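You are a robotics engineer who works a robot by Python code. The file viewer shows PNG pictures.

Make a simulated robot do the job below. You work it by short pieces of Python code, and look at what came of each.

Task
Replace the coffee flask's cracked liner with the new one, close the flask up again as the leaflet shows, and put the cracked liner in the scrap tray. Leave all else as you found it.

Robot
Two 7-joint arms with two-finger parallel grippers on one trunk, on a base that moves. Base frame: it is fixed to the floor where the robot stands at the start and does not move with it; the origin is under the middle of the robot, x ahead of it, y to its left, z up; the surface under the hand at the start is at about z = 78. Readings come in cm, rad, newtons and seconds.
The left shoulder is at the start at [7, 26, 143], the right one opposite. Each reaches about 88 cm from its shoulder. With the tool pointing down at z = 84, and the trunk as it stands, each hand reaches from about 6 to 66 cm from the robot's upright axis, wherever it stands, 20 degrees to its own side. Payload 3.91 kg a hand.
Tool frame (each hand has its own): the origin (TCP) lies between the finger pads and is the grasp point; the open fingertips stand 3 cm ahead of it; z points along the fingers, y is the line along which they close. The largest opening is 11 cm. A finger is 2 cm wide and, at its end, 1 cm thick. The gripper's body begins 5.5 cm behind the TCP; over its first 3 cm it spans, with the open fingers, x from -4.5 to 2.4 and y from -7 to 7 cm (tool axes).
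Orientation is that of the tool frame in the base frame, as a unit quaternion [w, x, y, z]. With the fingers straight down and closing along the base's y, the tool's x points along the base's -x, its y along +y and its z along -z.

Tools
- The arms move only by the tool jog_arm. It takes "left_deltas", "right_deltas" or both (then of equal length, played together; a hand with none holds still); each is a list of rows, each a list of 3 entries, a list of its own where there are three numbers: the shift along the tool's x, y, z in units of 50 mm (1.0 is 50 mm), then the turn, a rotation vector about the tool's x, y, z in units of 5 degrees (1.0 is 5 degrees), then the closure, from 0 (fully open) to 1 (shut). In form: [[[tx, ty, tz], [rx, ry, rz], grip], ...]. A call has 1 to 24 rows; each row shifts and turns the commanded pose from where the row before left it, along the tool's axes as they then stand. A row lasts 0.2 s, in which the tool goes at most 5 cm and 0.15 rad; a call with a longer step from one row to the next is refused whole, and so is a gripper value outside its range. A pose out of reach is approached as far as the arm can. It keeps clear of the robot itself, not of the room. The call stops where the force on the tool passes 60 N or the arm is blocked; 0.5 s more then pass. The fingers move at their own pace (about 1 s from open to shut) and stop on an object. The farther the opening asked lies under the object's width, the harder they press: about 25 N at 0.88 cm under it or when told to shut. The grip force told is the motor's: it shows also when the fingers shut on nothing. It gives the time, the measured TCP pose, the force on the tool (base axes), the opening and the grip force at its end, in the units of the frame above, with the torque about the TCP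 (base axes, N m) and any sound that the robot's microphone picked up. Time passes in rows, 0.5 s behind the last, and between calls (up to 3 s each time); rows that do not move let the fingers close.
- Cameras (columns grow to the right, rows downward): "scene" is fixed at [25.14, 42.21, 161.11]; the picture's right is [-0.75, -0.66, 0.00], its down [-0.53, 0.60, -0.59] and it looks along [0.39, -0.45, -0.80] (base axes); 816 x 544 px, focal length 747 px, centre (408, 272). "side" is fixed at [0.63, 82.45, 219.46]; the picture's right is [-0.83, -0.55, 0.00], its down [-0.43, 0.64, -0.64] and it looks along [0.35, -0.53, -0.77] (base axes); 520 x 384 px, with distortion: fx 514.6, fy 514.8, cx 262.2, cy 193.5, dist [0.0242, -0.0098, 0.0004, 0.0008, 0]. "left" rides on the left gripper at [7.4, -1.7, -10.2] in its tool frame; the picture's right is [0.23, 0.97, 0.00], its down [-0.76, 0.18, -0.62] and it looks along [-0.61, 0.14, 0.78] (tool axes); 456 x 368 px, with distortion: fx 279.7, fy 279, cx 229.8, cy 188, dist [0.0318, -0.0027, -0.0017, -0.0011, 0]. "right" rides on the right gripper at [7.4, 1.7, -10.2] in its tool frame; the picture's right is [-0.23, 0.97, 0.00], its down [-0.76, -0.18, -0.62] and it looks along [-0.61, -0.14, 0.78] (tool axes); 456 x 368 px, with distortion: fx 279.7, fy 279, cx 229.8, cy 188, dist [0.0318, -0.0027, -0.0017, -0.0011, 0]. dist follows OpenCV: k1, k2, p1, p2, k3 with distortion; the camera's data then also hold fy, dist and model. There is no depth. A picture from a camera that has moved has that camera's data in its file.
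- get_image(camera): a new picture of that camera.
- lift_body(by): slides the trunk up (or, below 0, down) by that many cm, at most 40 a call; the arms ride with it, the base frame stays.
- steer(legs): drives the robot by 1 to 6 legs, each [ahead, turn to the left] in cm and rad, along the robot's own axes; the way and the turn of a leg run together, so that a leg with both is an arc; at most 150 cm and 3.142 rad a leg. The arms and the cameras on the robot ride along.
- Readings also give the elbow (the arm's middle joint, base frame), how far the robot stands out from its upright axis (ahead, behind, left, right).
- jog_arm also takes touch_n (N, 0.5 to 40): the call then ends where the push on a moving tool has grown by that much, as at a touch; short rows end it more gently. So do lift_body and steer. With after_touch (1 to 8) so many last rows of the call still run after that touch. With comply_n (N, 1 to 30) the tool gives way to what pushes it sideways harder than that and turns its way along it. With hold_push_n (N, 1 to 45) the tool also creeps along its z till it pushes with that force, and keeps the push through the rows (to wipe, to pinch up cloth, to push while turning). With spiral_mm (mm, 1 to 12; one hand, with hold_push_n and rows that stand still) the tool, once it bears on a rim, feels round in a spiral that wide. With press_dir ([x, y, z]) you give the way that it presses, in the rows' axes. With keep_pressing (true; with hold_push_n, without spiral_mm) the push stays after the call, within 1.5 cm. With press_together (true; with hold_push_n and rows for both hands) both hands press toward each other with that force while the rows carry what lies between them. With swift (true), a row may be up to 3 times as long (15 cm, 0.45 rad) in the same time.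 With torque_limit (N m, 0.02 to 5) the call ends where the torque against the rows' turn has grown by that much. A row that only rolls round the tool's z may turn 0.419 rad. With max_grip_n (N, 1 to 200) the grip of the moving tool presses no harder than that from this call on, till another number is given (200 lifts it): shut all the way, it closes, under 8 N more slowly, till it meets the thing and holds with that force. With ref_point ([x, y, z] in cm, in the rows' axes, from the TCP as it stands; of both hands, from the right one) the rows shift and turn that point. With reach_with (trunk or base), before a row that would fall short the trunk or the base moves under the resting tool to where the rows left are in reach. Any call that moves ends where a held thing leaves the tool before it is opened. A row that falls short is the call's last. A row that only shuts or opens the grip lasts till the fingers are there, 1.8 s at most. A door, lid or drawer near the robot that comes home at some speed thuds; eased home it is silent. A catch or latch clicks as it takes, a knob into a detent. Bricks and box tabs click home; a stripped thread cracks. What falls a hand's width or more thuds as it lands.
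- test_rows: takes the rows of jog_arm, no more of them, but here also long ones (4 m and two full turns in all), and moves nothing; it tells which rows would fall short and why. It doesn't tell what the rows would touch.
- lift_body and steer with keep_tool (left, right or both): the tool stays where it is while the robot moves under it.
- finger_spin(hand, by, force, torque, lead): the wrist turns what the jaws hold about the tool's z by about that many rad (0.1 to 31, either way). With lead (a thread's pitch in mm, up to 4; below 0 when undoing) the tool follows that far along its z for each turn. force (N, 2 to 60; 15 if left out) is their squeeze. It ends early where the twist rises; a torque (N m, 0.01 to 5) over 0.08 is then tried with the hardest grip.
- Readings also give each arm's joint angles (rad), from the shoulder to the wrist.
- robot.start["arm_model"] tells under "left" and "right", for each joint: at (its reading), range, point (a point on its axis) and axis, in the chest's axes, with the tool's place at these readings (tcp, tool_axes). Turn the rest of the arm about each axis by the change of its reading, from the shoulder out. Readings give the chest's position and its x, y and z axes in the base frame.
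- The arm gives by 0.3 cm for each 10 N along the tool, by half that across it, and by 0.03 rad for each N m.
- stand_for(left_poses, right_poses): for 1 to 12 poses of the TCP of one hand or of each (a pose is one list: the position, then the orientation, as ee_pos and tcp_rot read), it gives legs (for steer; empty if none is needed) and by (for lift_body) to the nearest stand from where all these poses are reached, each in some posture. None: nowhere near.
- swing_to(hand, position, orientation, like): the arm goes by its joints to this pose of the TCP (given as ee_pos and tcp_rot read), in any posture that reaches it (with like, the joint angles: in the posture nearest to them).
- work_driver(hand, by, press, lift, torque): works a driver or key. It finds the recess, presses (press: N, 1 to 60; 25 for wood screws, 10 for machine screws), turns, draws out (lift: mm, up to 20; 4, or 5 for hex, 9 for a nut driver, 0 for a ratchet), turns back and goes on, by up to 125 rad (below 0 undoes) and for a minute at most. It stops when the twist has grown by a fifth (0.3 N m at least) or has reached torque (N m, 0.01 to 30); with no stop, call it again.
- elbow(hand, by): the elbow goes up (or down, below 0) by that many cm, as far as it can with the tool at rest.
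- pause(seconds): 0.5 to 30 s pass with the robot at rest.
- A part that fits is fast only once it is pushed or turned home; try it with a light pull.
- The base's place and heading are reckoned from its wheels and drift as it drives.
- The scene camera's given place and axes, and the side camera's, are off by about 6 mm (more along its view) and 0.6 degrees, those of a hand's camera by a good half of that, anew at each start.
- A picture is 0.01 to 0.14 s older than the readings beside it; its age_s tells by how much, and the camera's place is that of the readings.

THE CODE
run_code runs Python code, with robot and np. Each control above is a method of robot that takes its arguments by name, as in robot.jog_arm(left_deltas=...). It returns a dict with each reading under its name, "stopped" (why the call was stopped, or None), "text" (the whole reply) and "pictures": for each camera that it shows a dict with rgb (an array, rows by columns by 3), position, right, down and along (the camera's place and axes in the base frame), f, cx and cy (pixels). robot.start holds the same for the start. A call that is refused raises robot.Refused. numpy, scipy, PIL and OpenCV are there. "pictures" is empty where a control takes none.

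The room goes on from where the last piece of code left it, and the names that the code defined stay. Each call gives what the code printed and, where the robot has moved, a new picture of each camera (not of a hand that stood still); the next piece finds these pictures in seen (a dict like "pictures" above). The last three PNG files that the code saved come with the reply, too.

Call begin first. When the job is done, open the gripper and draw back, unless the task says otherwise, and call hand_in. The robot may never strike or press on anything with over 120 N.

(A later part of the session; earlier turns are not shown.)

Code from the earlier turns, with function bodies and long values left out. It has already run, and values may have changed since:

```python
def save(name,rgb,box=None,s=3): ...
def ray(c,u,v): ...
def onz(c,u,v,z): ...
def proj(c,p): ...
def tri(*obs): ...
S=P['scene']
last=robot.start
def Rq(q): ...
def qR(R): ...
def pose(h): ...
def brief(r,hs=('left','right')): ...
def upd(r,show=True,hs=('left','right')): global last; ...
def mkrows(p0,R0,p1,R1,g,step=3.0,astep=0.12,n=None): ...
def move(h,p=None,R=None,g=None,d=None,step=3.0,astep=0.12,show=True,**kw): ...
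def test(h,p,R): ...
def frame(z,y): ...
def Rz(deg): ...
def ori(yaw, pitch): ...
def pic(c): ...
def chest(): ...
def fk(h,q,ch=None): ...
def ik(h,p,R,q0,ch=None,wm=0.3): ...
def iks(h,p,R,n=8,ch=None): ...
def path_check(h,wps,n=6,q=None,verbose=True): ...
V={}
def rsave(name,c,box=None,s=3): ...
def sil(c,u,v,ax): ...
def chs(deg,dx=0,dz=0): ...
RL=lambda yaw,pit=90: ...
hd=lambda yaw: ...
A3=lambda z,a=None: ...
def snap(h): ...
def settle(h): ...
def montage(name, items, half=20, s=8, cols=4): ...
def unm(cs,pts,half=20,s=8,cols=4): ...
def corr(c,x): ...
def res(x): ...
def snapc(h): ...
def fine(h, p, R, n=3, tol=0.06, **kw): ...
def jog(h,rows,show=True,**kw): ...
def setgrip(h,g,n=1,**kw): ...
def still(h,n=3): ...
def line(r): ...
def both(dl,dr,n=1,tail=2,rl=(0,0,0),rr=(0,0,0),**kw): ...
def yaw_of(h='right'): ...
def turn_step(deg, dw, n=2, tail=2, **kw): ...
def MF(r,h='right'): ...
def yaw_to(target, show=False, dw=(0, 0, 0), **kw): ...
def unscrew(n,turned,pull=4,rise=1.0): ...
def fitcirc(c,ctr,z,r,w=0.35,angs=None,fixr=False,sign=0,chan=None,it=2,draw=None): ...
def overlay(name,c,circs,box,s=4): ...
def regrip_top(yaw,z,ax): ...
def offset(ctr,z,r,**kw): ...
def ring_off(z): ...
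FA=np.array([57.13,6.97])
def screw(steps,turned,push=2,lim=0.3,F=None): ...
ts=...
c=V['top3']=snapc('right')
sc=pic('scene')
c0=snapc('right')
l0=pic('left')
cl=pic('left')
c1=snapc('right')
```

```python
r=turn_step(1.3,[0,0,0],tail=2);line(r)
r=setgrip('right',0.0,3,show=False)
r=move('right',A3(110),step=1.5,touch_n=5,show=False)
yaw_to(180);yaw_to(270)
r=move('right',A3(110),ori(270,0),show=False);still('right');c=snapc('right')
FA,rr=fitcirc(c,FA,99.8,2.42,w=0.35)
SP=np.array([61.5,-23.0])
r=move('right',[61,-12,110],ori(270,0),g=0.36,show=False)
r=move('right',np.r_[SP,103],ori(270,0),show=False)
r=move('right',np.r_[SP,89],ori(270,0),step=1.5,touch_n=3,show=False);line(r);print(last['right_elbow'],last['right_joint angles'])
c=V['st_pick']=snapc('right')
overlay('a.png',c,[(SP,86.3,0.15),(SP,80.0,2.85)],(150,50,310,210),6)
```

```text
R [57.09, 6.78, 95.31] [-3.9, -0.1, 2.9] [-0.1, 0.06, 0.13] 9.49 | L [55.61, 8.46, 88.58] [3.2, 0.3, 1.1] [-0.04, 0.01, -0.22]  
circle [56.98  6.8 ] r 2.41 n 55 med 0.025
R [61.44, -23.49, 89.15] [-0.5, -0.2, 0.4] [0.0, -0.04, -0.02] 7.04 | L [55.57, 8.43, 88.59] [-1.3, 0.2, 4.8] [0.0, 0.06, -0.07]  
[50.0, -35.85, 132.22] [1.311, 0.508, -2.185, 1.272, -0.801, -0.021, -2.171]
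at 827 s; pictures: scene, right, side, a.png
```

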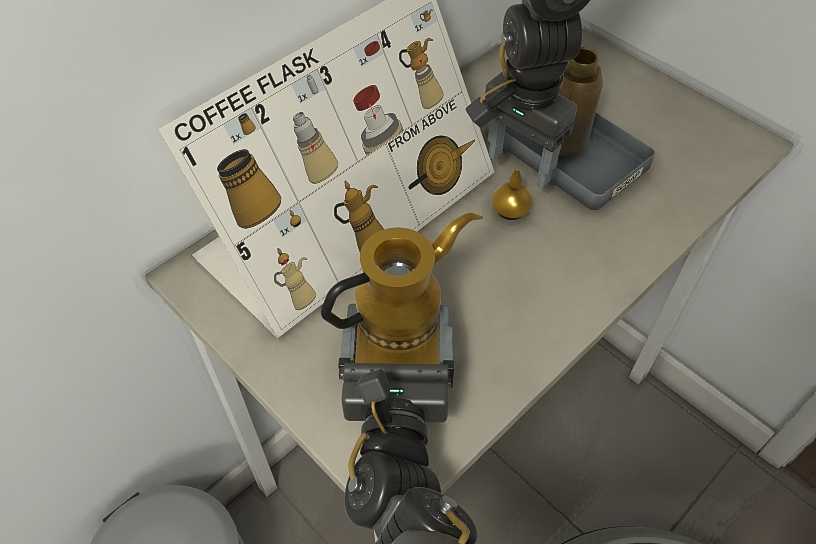

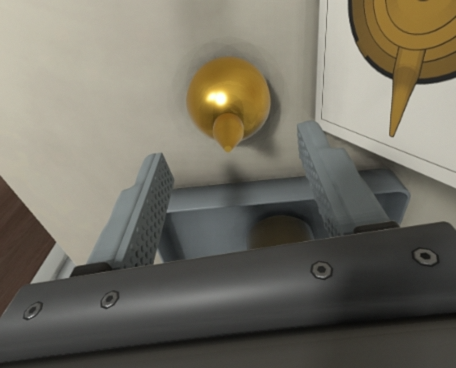

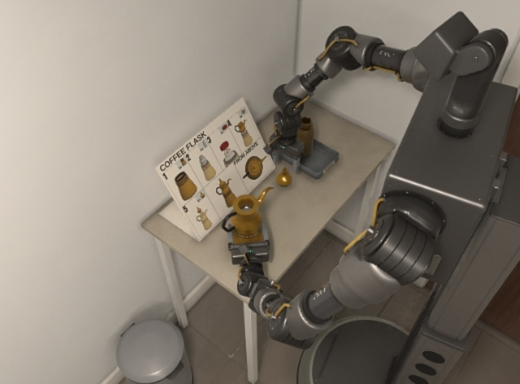

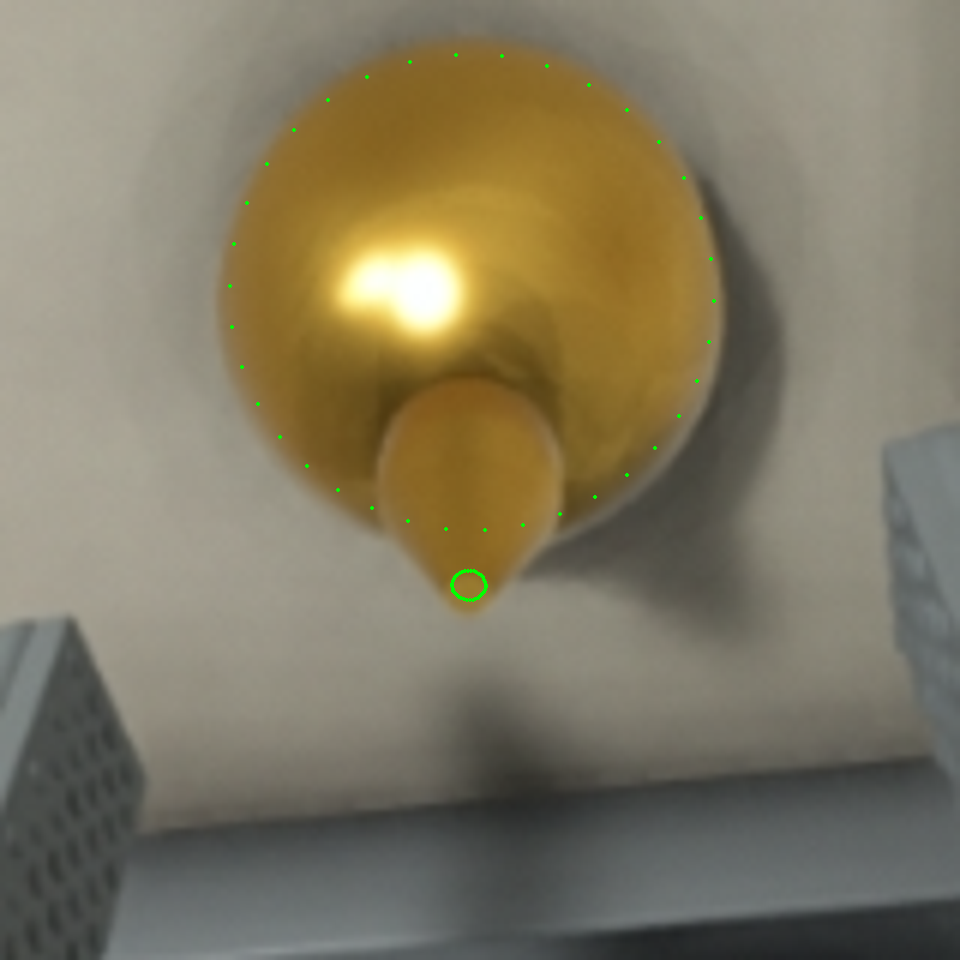

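```python
r=move('right',np.r_[SP,84.5],ori(270,0),step=0.8,touch_n=3,show=False)
r=move('right',np.r_[SP,82.7],ori(270,0),step=0.3,touch_n=3,show=False);line(r)
c=snapc('right')
save('a.png',np.hstack([V['stopper_park']['rgb'][80:270,150:310],c['rgb'][80:270,150:310]]),None,4)
```

```text
R [61.37, -23.07, 82.72] [1.3, -0.5, 0.1] [-0.02, 0.01, -0.01] 7.04 | L [55.57, 8.43, 88.59] [-0.6, -0.4, 5.2] [0.03, 0.04, -0.18]
at 831 s; pictures: scene, right, side, a.png
```

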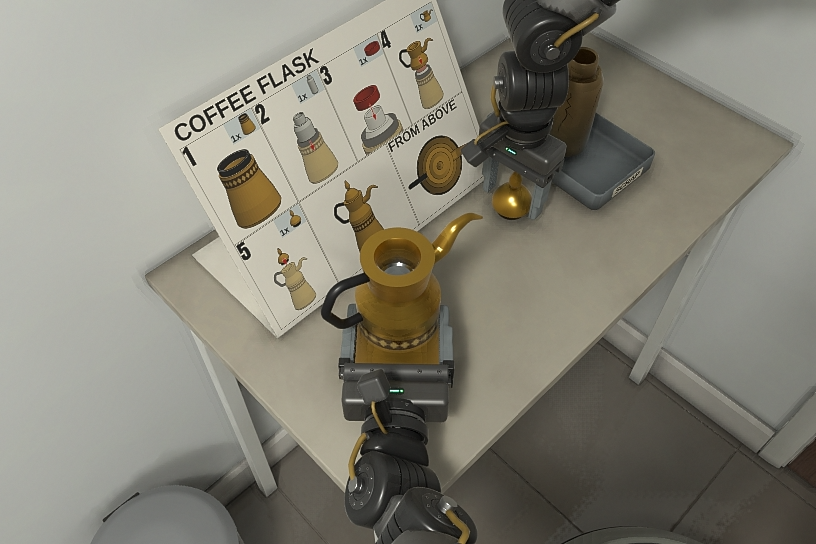

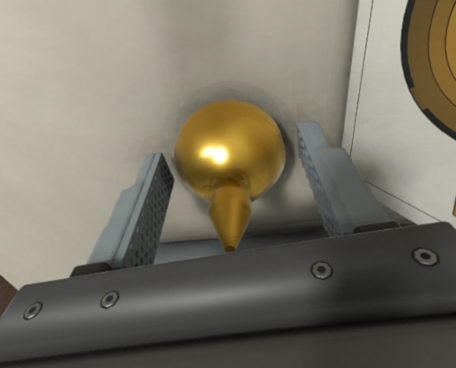

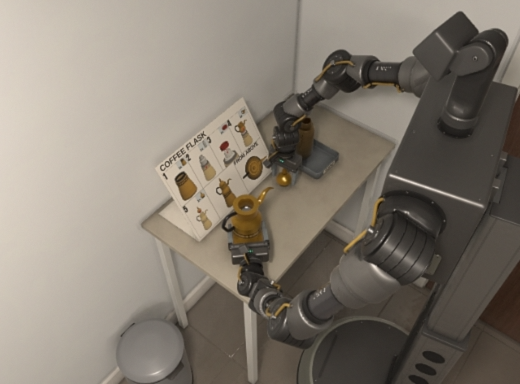

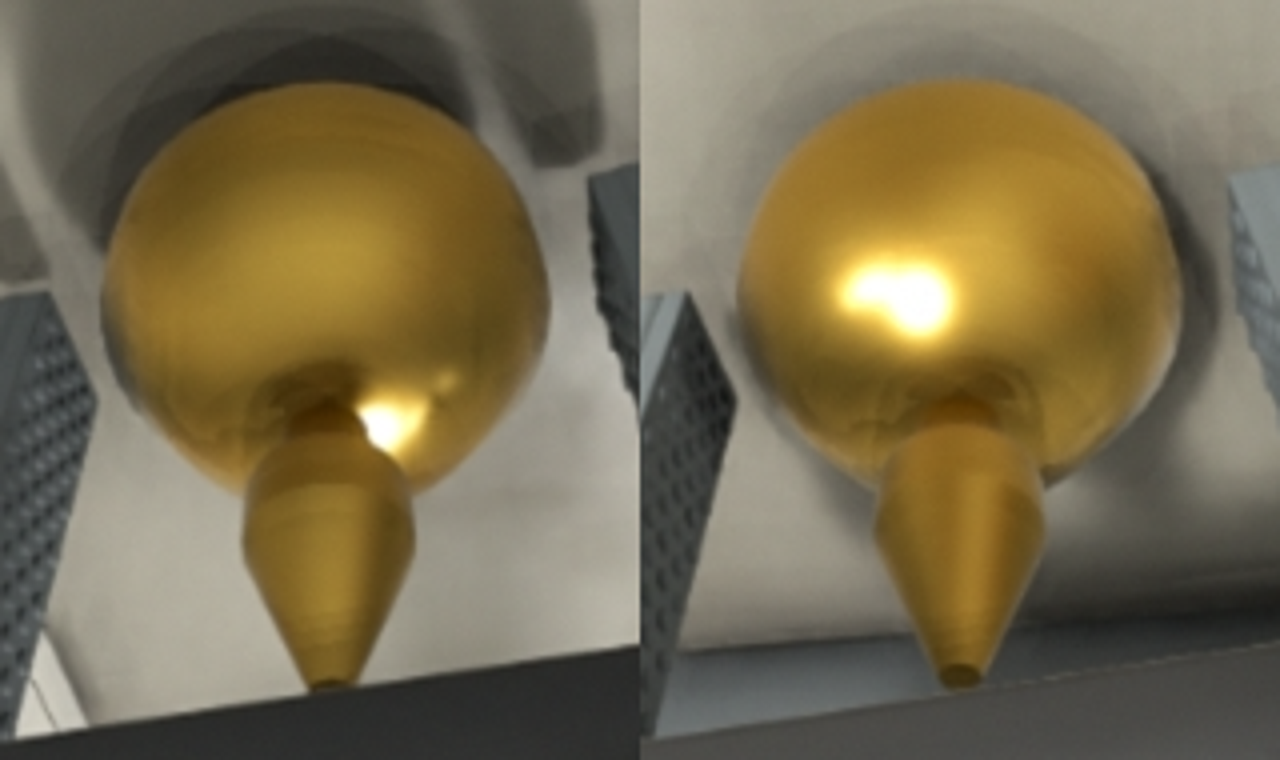

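```python
r=setgrip('right',0.46,show=False);r=setgrip('right',1.0,4,show=False);line(r)
r=move('right',d=[0,0,3],step=0.6,show=False);r=still('right');print(MF(r),last['right_opening'])
r=move('right',[61,-22,110],ori(270,0),step=2,show=False)
FA=np.array([57.02,6.86])
r=move('right',A3(110),ori(300,0),step=2,show=False)
r=move('right',A3(107),ori(335,0),step=1,show=False);r=still('right');line(r)
c=snapc('right');p,R=pose('right')
cc,rr=fitcirc(c,FA,99.8,3.89,w=0.3,angs=np.arange(-80,81,5)+155,fixr=True);print(cc-p[:2])
overlay('a.png',c,[(cc,99.8,3.89),(cc,99.8,2.42)],(130,20,330,270),4)
rsave('b.png',pic('scene'),(330,170,470,330),6)
```

```text
R [61.48, -23.14, 82.77] [0.0, 0.3, -0.2] [0.0, 0.03, -0.03] 5.65 | L [55.58, 8.43, 88.59] [-1.0, 1.0, 4.9] [-0.01, 0.03, -0.09]  
[ 0.06 -0.27 -0.27] 5.65
R [56.81, 6.81, 106.9] [-0.4, 0.3, -0.5] [0.0, -0.02, 0.03] 5.65 | L [55.59, 8.43, 88.6] [-1.2, -0.5, 5.0] [-0.2, -0.02, 0.08]  
circle [56.95  6.85] r 3.89 n 28 med 0.017
[0.14 0.04]
at 844 s; pictures: scene, right, left, side, a.png, b.png
```

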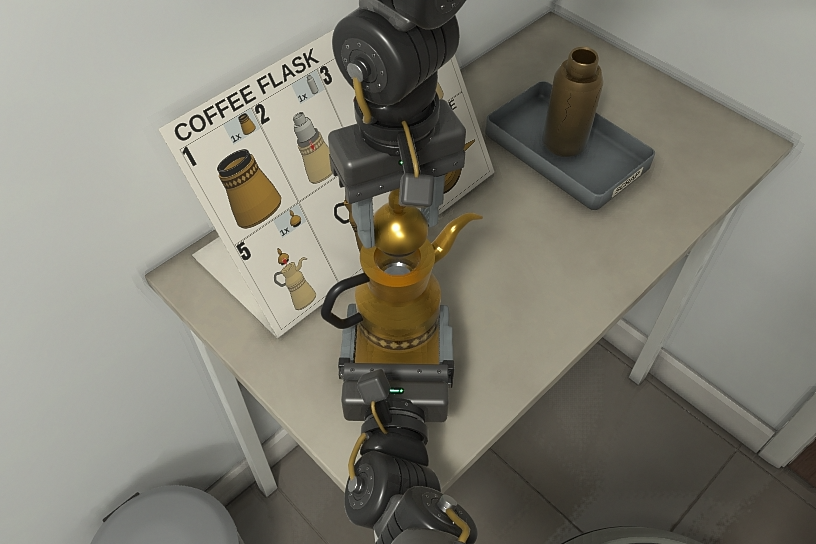

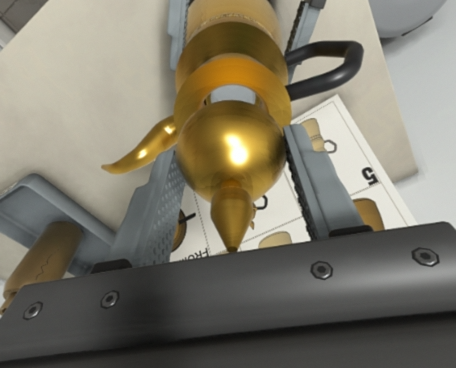

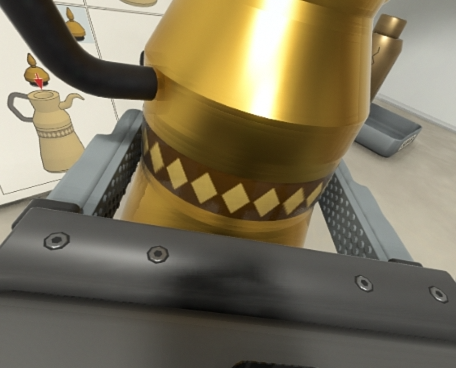

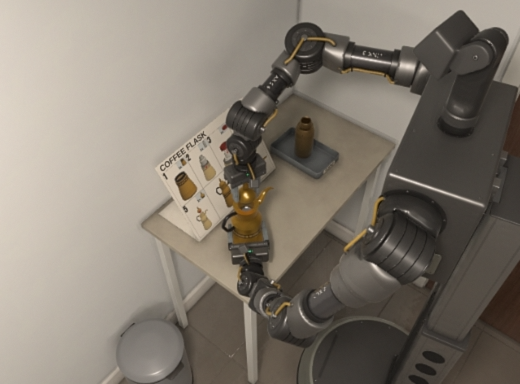

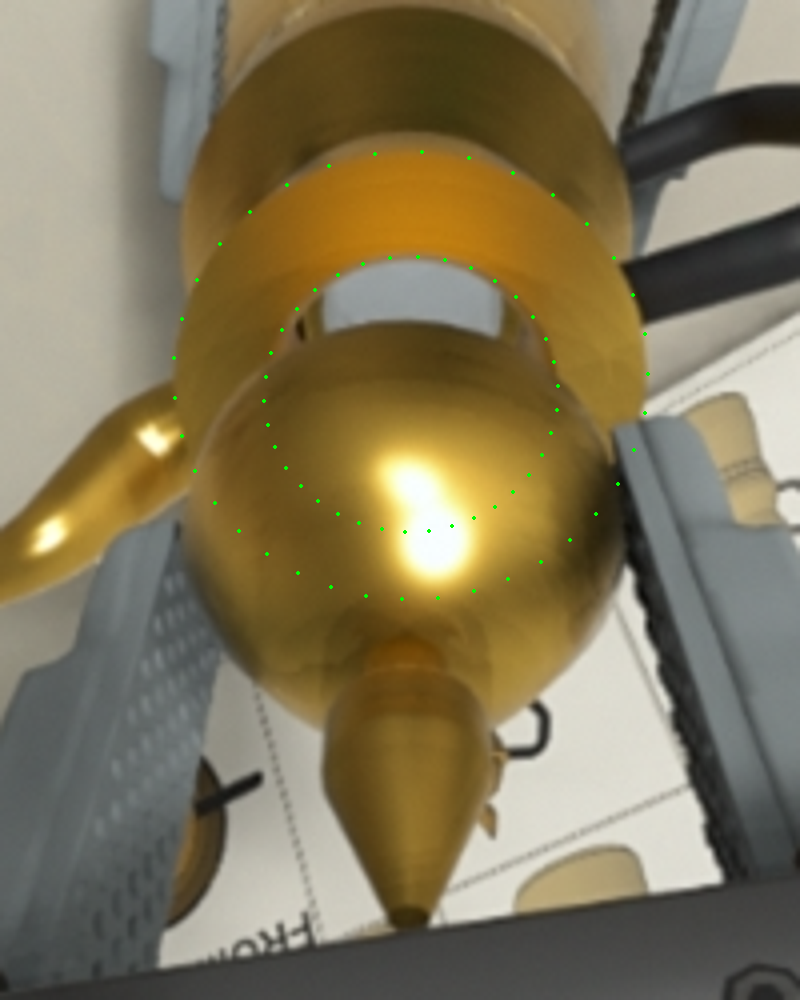

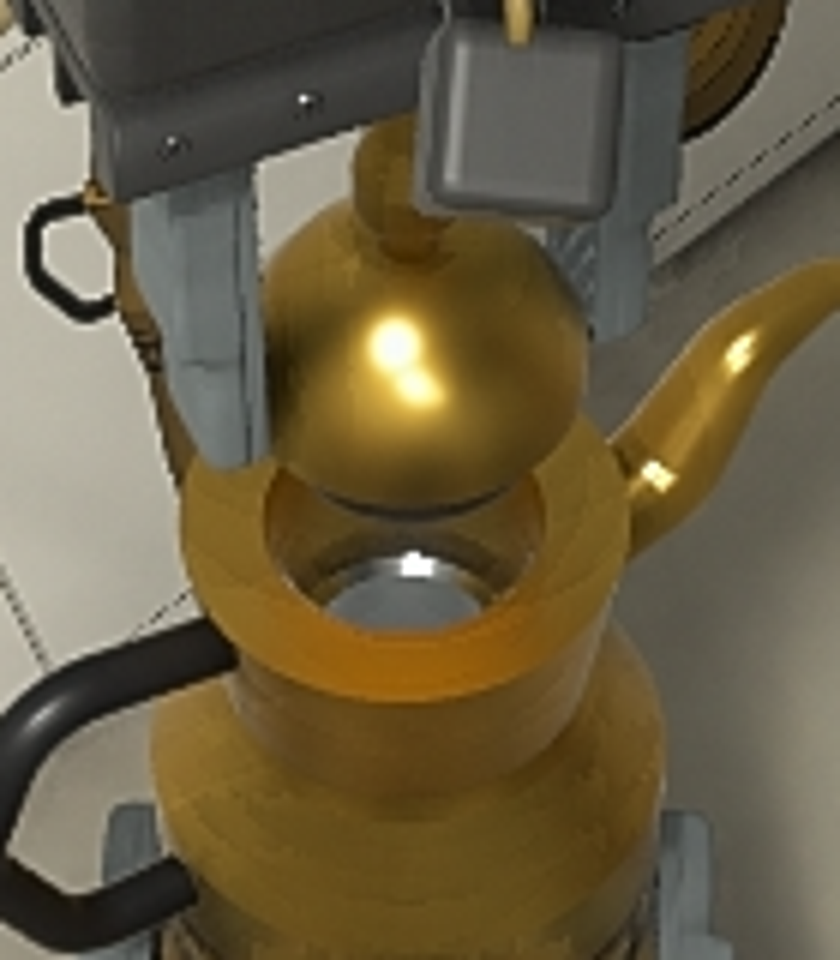

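```python
r=move('right',d=[0.16,0.06,-1.6],step=0.3,touch_n=3,show=False);line(r)
r=move('right',d=[0,0,-2.1],step=0.09,touch_n=3,show=False);r=still('right');print(MF(r));line(r)
rsave('b.png',pic('scene'),(330,170,470,330),6)
if last['right_ee_pos'][2]<104.05:
    for i in range(4):
        if MF(r)[2]>1.5: break
        r=turn_step(0,[0,0,-0.07],n=1,tail=3);print(MF(r),end=' ');line(r)
    ss=screw([5,5,10,20]+[20]*13,0,push=2.5,lim=0.25,F=MF(r))
```

```text
R [56.92, 6.86, 105.27] [0.1, 0.0, -0.5] [0.02, 0.01, 0.01] 5.65 | L [55.59, 8.43, 88.6] [-1.1, -1.2, 4.7] [-0.17, -0.04, 0.0]  
t 849.6 stopped: stopped in row 20 (right hand): the force on the tool changed by as much as was asked; the commanded pose now lies on the row's line, as far along as the tool got
  right pos [57.05, 6.82, 103.75] z [-0.002, 0.002, -1.0] y [0.42, 0.908, 0.002] F [0.6, 0.0, 0.3] T [-0.05, -0.02, 0.02] open 5.65 gf 25.1
   | right joints allow a turn about the tool's z of: [5.934, -0.524]
   | stopped in row 20 (right hand): the force on the tool changed by as much as was asked; the commanded pose now lies on the row's line, as far along as the tool got
[0.05 1.52 0.19]
R [57.05, 6.79, 103.76] [0.2, 2.0, 0.1] [0.0, 0.01, 0.0] 5.65 | L [55.68, 8.45, 88.73] [0.3, -0.8, -0.3] [-0.05, 0.01, 0.01]  
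[-0.09  1.37  2.55] R [57.05, 6.82, 103.75] [-0.7, 1.3, 3.5] [-0.02, 0.02, 0.06] 5.65 | L [55.68, 8.46, 88.73] [-0.8, -0.4, -0.4] [-0.11, 0.0, -0.05]  
5 330.3 [57.07, 6.8, 103.75] [-1.74  1.77  0.41] [0.04, 0.04, 0.01] 5.65  
10 325.0 [57.06, 6.82, 103.74] [-1.58  0.06  2.68] [0.02, 0.03, 0.02] 5.65  
20 315.2 [57.06, 6.81, 103.73] [-0.53 -0.32  0.58] [0.06, 0.01, 0.04] 5.65  
40 295.2 [57.04, 6.81, 103.71] [ 1.2  -2.38  0.57] [-0.01, -0.04, 0.04] 5.65  
60 275.3 [57.02, 6.82, 103.57] [-0.59 -0.63  0.42] [-0.05, -0.13, 0.02] 5.65  
80 255.1 [57.0, 6.83, 103.55] [-0.53 -1.28  2.01] [-0.09, -0.13, 0.02] 5.65  
100 235.0 [56.98, 6.83, 103.53] [ 0.01 -0.93  3.23] [-0.04, -0.01, 0.04] 5.65  
120 215.2 [57.03, 6.71, 103.55] [-2.54 -1.15  2.77] [-0.18, -0.1, 0.03] 5.65  
140 195.2 [57.01, 6.71, 103.52] [-1.18  0.28  2.51] [-0.21, -0.13, 0.02] 5.65  
160 175.2 [56.98, 6.75, 103.5] [-0.64 -0.99  5.85] [-0.05, 0.08, 0.04] 5.65  
180 155.0 [56.98, 6.78, 103.46] [-1.9   0.09  2.89] [-0.04, 0.04, 0.04] 5.65  
200 135.1 [56.99, 6.75, 103.44] [-1.2   0.99  0.63] [0.02, 0.05, -0.01] 5.65  
220 115.3 [56.98, 6.77, 103.41] [ 0.1  -0.57  2.51] [0.01, 0.06, 0.07] 5.65  
240 95.0 [57.01, 6.82, 103.4] [2.28 1.26 3.1 ] [-0.01, 0.0, 0.04] 5.65  
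260 75.2 [57.03, 6.81, 103.38] [1.97 2.01 0.81] [0.03, -0.06, 0.08] 5.65  
280 55.0 [57.02, 6.8, 103.36] [1.1  2.82 0.7 ] [0.0, -0.09, 0.04] 5.65  
300 35.1 [56.91, 6.9, 103.27] [-0.36  0.54  0.18] [-0.22, -0.14, -0.03] 5.65
at 870 s; pictures: scene, right, left, side, b.png
```

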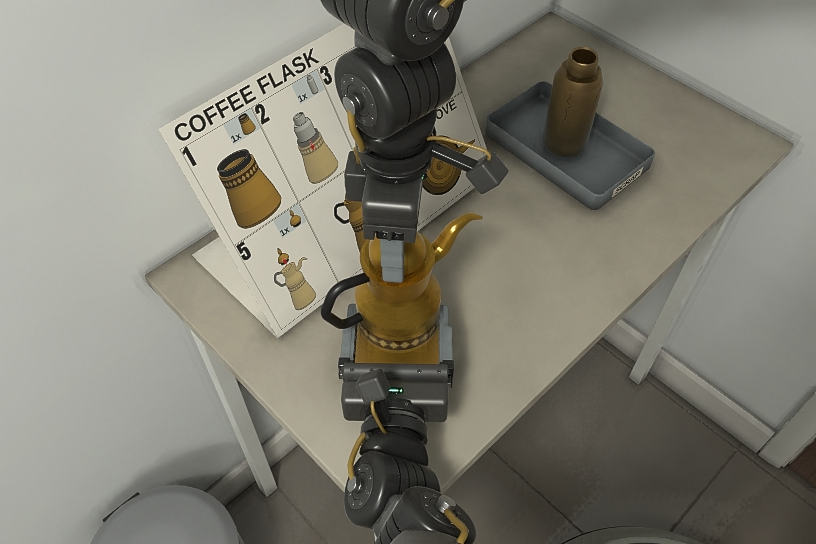

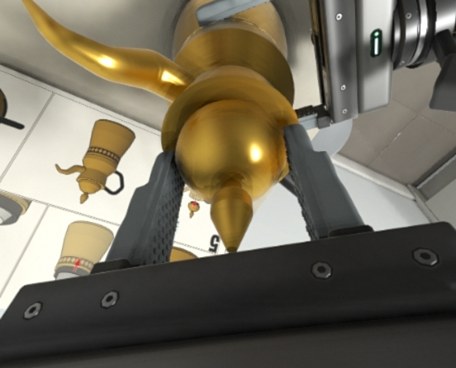

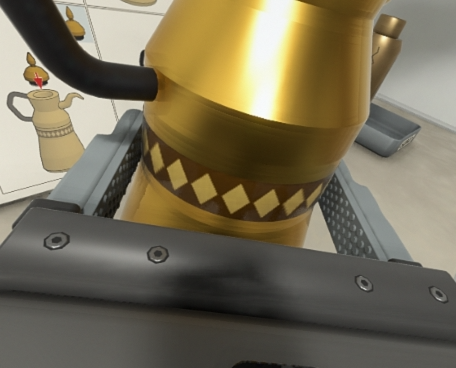

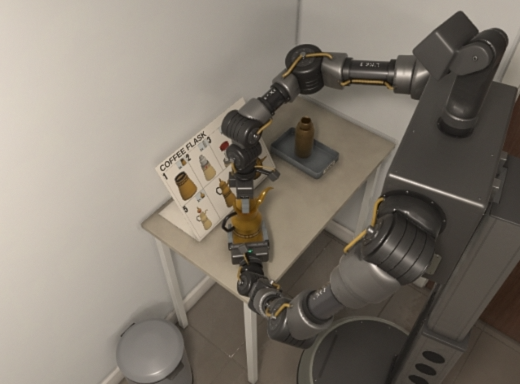

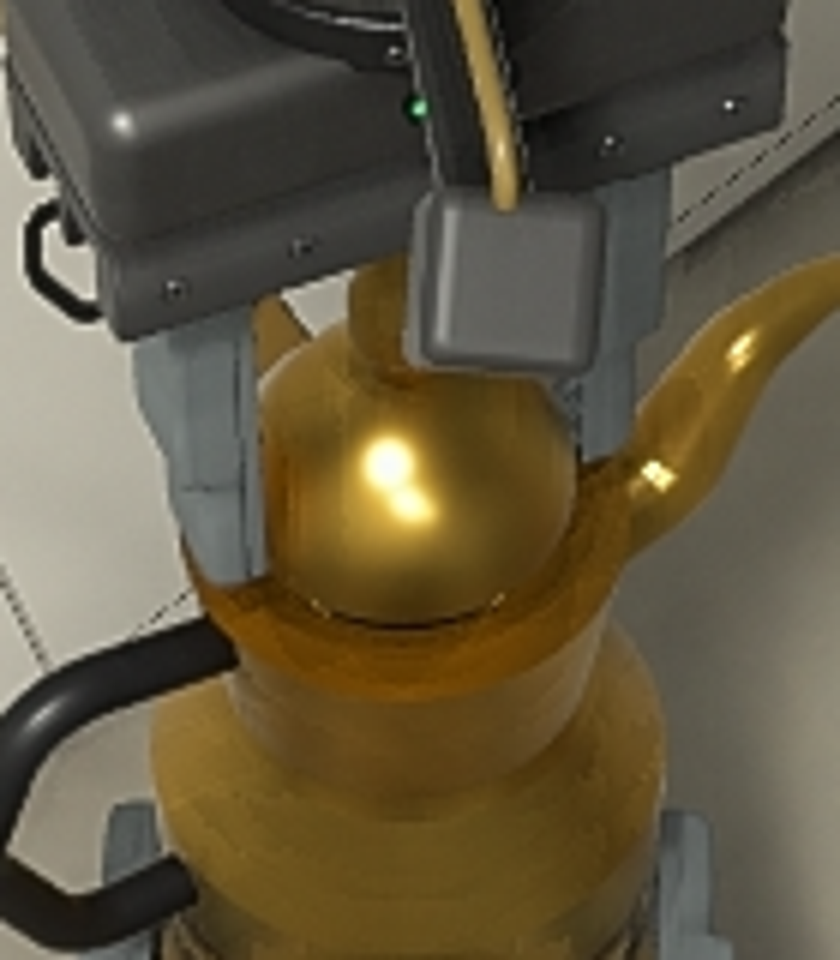

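```python
def regrip_st(yaw,z,ax):
    turn_step(0,[0,0,0.1]);r=setgrip('right',0.40,3,show=False)
    move('right',d=[0,0,0.6],show=False);yaw_to(yaw)
    r=move('right',A3(z,ax),ori(yaw,0),step=0.15,touch_n=3,show=False)
    r=setgrip('right',0.46,show=False);r=setgrip('right',1.0,4,show=False);line(r);return r
r=regrip_st(335,103.42,[57.0,6.82])
ss=screw([20]*15,ss,push=2.5,lim=0.25)
if not last['stopped']:
    r=regrip_st(250,103.12,[57.0,6.82])
    ss=screw([20]*3+[10]*2+[4]*12,ss,push=2.0,lim=0.2)
rsave('a.png',snapc('right'),(110,50,350,280),4)
```

```text
R [56.81, 6.8, 103.53] [-2.1, 2.5, 1.4] [0.01, 0.03, 0.0] 5.64 | L [55.66, 8.47, 88.77] [1.0, -0.3, 1.3] [-0.09, 0.12, -0.09]  
320 314.5 [56.84, 6.81, 103.52] [ 0.31  2.48 -0.49] [0.03, 0.07, 0.03] 5.64  
340 294.5 [56.92, 6.94, 103.39] [2.19 2.14 1.64] [-0.03, 0.08, 0.06] 5.64  
360 274.8 [56.97, 6.97, 103.37] [2.98 0.8  2.12] [0.05, 0.07, 0.02] 5.64  
380 254.6 [56.88, 7.08, 103.36] [2.6  1.71 2.13] [-0.01, -0.01, 0.03] 5.64  
400 234.5 [56.9, 7.06, 103.34] [3.37 0.7  0.11] [0.01, 0.07, 0.0] 5.64  
420 214.6 [57.05, 6.86, 103.4] [ 2.87 -0.53  0.06] [0.01, 0.02, 0.0] 5.64  
440 194.6 [57.08, 6.82, 103.38] [ 2.32 -1.96  2.35] [0.05, 0.05, 0.04] 5.64  
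460 174.8 [57.02, 6.72, 103.27] [ 2.89 -2.34  2.31] [-0.04, -0.06, 0.03] 5.64  
480 154.6 [56.99, 6.68, 103.25] [ 2.41 -3.3   2.57] [0.01, -0.03, 0.05] 5.64  
500 135.0 [57.12, 6.75, 103.1] [ 0.17 -3.69  5.31] [0.08, -0.05, 0.06] 5.64  
520 114.7 [57.07, 6.72, 103.08] [-1.47 -3.27  2.92] [0.03, 0.04, 0.03] 5.64  
540 94.8 [56.96, 6.54, 103.2] [-1.44 -2.52  3.83] [-0.15, -0.16, 0.03] 5.64  
560 74.7 [56.92, 6.54, 103.18] [-2.93 -1.2   2.9 ] [-0.13, -0.08, 0.03] 5.64  
580 54.5 [56.89, 6.62, 103.15] [-1.39 -2.37  3.71] [-0.04, -0.08, 0.01] 5.64  
600 34.8 [56.85, 6.66, 103.12] [-2.57 -1.17  3.52] [0.0, -0.02, 0.08] 5.64  
R [56.94, 6.96, 103.31] [2.8, -1.0, 1.0] [-0.02, 0.05, -0.03] 5.66 | L [55.59, 8.41, 88.77] [-1.8, 0.4, 3.3] [-0.27, -0.04, 0.15]  
620 230.1 [57.07, 6.84, 103.21] [2.85 0.6  0.18] [0.01, -0.01, 0.03] 5.66  
640 210.0 [57.12, 6.81, 103.19] [ 3.94 -0.73  1.76] [-0.05, -0.26, 0.05] 5.66  
660 190.2 [57.09, 6.78, 103.16] [ 2.27 -1.42  2.93] [-0.27, -0.18, 0.04] 5.66  
670 180.2 [57.08, 6.74, 103.16] [ 3.64 -0.67  1.97] [-0.24, -0.09, 0.03] 5.66  
680 170.0 [57.09, 6.73, 103.14] [ 2.21 -2.59  2.68] [-0.18, -0.13, 0.09] 5.66  
684 166.0 [57.1, 6.75, 103.1] [-1.19 -1.52  0.13] [0.01, 0.03, 0.05] 5.66  
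688 162.1 [57.1, 6.75, 103.09] [-0.04 -2.88  3.02] [-0.12, 0.02, 0.02] 5.66  
692 157.9 [57.08, 6.75, 103.09] [ 1.86 -3.24  0.54] [-0.02, -0.01, 0.02] 5.66  
696 153.9 [57.09, 6.72, 103.08] [ 1.6  -2.43  2.67] [-0.13, -0.12, 0.12] 5.66  
700 150.2 [57.1, 6.71, 103.08] [-1.51 -2.51  2.09] [-0.09, -0.03, 0.14] 5.66  
704 146.2 [57.08, 6.7, 103.07] [ 0.6  -1.67  2.64] [-0.01, -0.04, 0.19] 5.66  
708 142.2 [57.11, 6.76, 103.06] [ 1.08 -0.63  2.84] [0.01, 0.03, 0.23] 5.66
at 917 s; pictures: scene, right, left, side, a.png
```

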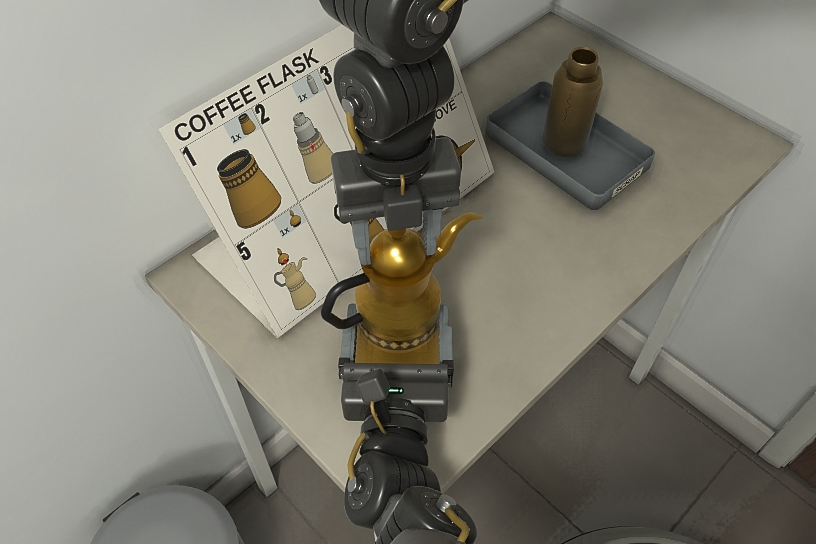

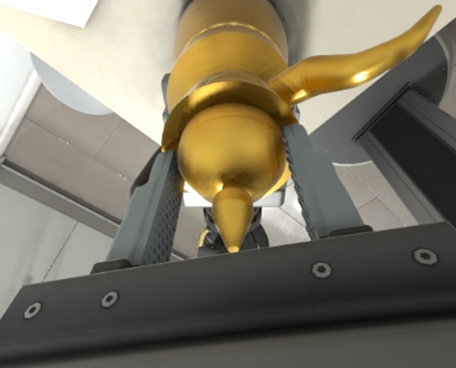

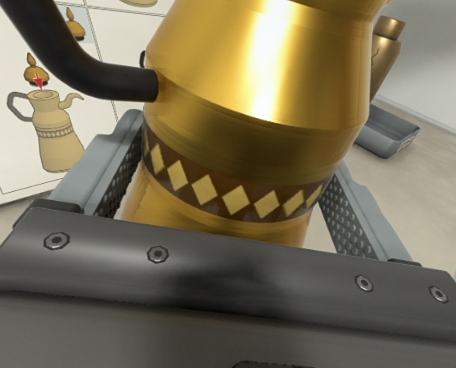

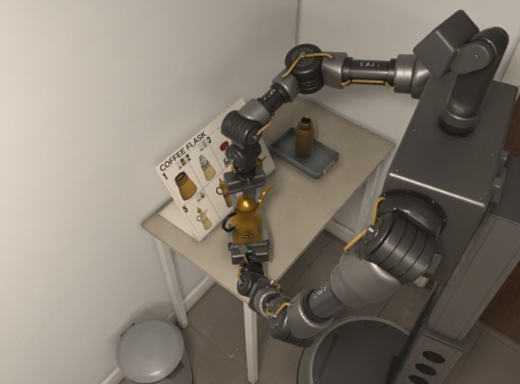

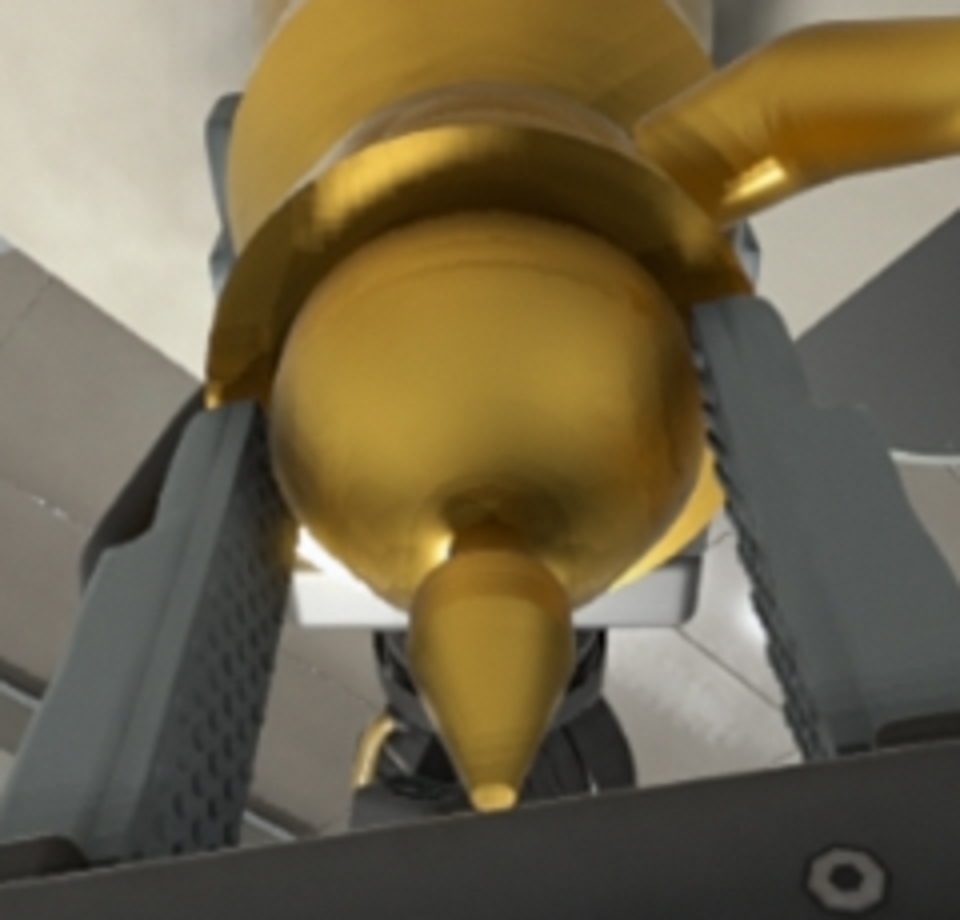

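```python
for i in range(13):
    r=turn_step(-2,[0,0,0],tail=3);ss+=2
    print(ss,round(yaw_of(),1),last['right_ee_pos'],last['right_torque'],MF(r),last['right_opening'],r['stopped'] or '',[l for l in r['text'].split('\n') if any(k in l.lower() for k in ('sound','click','crack','thud'))] or '')
    if r['stopped'] or last['right_torque'][2]>0.46: break
```

```text
710 140.3 [57.11, 6.75, 103.05] [0.0, -0.02, 0.26] [ 1.   -0.74  2.53] 5.66  
712 138.5 [57.1, 6.74, 103.05] [0.0, 0.0, 0.33] [ 1.07 -1.01  2.99] 5.66  
714 136.8 [57.09, 6.74, 103.05] [-0.04, 0.07, 0.34] [ 1.26 -1.05  2.93] 5.63  
716 134.6 [57.09, 6.73, 103.05] [-0.01, -0.01, 0.34] [ 1.21 -1.52  2.92] 5.63  
718 132.5 [57.06, 6.71, 103.05] [0.05, -0.01, 0.3] [ 0.87 -1.15  3.45] 5.66  
720 130.9 [57.07, 6.72, 103.04] [0.01, -0.01, 0.36] [-0.95 -2.82  3.15] 5.66  
722 128.8 [57.07, 6.72, 103.04] [0.02, -0.03, 0.46] [-1.19 -3.23  3.21] 5.63  
724 127.8 [57.11, 6.56, 103.15] [-0.01, 0.0, 0.77] [-0.84 -2.84  3.21] 5.63
at 926 s; pictures: scene, right, side
```

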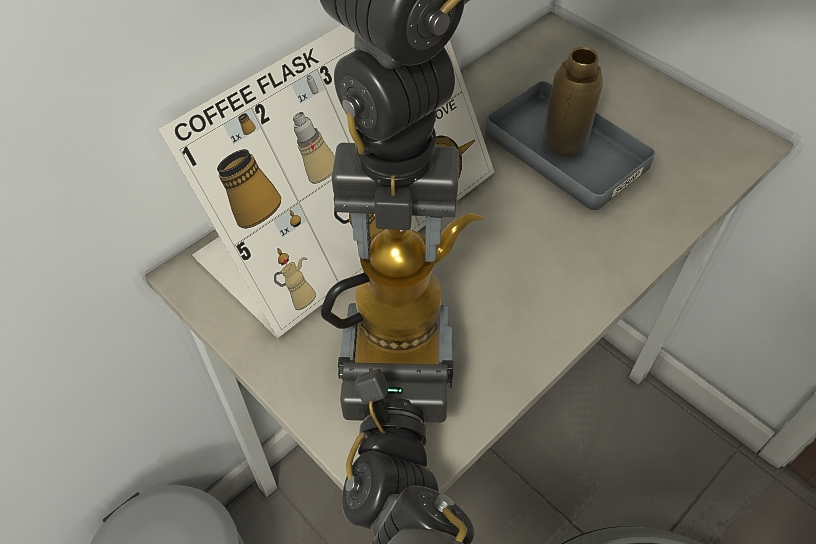

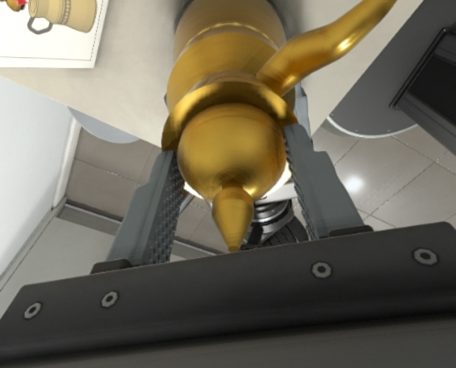

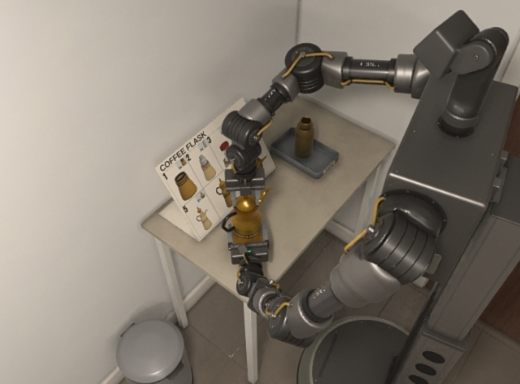

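```python
r=turn_step(2.0,[0,0,0.05],tail=3);line(r)
for i in range(5):
    r=turn_step(0,[0,0,0.1],n=1,tail=3);print(MF(r),end=' ');line(r)
    if MF(r)[2]<-6: break
print([l for l in r['text'].split('\n') if not l.startswith(('left','right','chest'))])
r=turn_step(0,[0,0,-0.18],tail=2);line(r)
r=setgrip('right',0.36,3,show=False)
r=move('right',d=[0,0,10],step=1,touch_n=4,show=False)
r=setgrip('left',0.1,2,show=False);r=setgrip('left',0.0,3,show=False);line(r)
```

```text
R [57.13, 6.54, 103.15] [-2.4, -0.6, 0.0] [-0.06, -0.03, 0.1] 5.63 | L [55.59, 8.39, 88.79] [0.4, 1.1, 2.4] [-0.04, 0.18, -0.41]  
[ 0.13 -0.44 -0.15] R [57.11, 6.54, 103.15] [1.9, -0.8, -1.1] [0.07, 0.04, 0.18] 5.63 | L [55.59, 8.39, 88.79] [-1.6, 0.8, 4.9] [-0.31, 0.01, -0.07]  
[ 0.81 -0.56 -3.36] R [57.13, 6.53, 103.15] [0.0, -1.1, -4.4] [0.01, -0.04, 0.22] 5.63 | L [55.6, 8.38, 88.79] [-2.7, 1.3, 4.7] [-0.24, -0.1, -0.32]  
[-0.07 -0.63 -5.7 ] R [57.05, 6.64, 103.04] [-0.7, -1.3, -5.8] [-0.11, -0.07, 0.08] 5.63 | L [55.6, 8.46, 88.77] [-1.6, 0.3, 4.9] [-0.18, 0.16, -0.02]  
[ 0.24 -0.77 -6.09] R [57.07, 6.64, 103.04] [-0.8, -1.0, -6.6] [0.0, -0.04, 0.12] 5.63 | L [55.63, 8.46, 88.77] [-0.8, 0.1, 4.0] [-0.27, -0.08, -0.05]  
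['time_s: 930.9', 'trunk travel left (down, up): [-94.0, 0.0]', 'robot x, y, heading: [4.95, 0.41, 0.138]', 'stands out: [58.5, 28.4, 39.6, 32.3]']
R [57.08, 6.67, 103.05] [0.7, -0.8, -6.9] [-0.08, -0.12, 0.1] 5.63 | L [55.65, 8.48, 88.78] [-0.7, 1.6, 6.2] [-0.11, 0.17, -0.07]  
R [57.05, 6.6, 113.28] [0.7, 0.5, -0.1] [-0.03, -0.03, 0.02] 7.04 | L [55.62, 8.49, 88.74] [-0.2, -0.2, -0.5] [0.03, 0.02, -0.02]
at 941 s; pictures: scene, right, left, side
```

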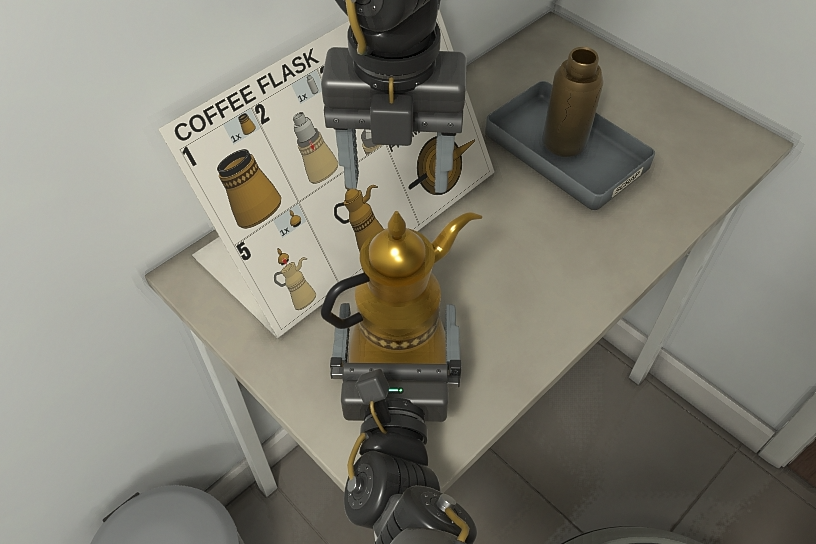

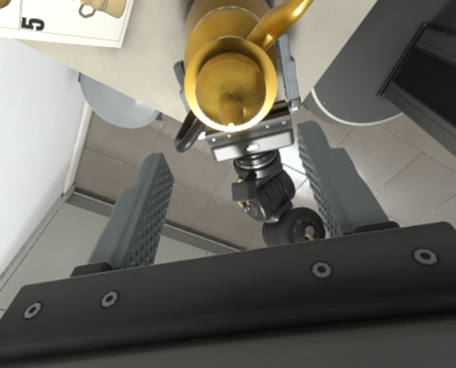

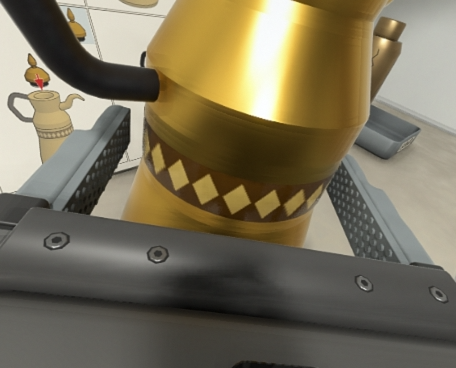

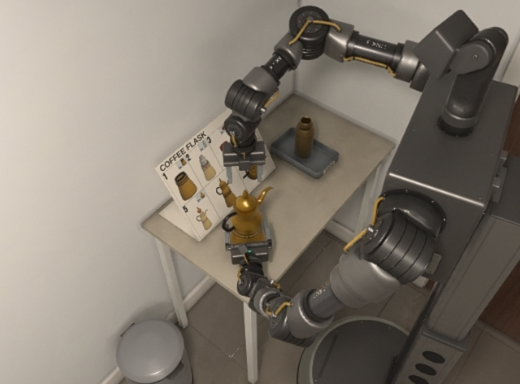

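```python
r=move('left',d=-9*hd(-50),step=1,touch_n=4,show=False)
r=move('left',A3(94)-16*hd(-50),RL(-50,90),show=False)
r=move('left',A3(104,[56.8,7.0])-16*hd(-50),RL(-50,90),show=False);still('left');cl=pic('left')
r=move('right',[50,-12,116],ori(90,0),g=0.0,show=False)
r=move('left',[42,30,105],RL(-35,85),show=False)
r=upd(robot.pause(seconds=2))
sc=pic('scene')
save('a.png',np.hstack([V['l1']['rgb'][20:250,100:330],cl['rgb'][20:250,100:330]]),None,3.5)
save('b.png',np.hstack([S['rgb'][195:415,305:505],sc['rgb'][195:415,305:505]]),None,4)
save('c.png',np.hstack([V['s1']['rgb'][30:230,470:680],sc['rgb'][30:230,470:680]]),None,3)
```

```text
t 953.4 stopped: None
  left pos [41.94, 30.04, 105.21] z [0.817, -0.569, -0.092] y [-0.571, -0.821, 0.001] F [-0.2, -0.1, 0.0] T [0.02, -0.01, 0.01] open 11.0 gf 0.1
  right pos [50.21, -11.92, 115.8] z [-0.0, 0.003, -1.0] y [-1.0, -0.003, -0.0] F [-0.5, 0.5, 0.4] T [0.01, 0.0, 0.0] open 10.98 gf 0.1
at 953 s; pictures: scene, right, left, side, a.png, b.png, c.png
```

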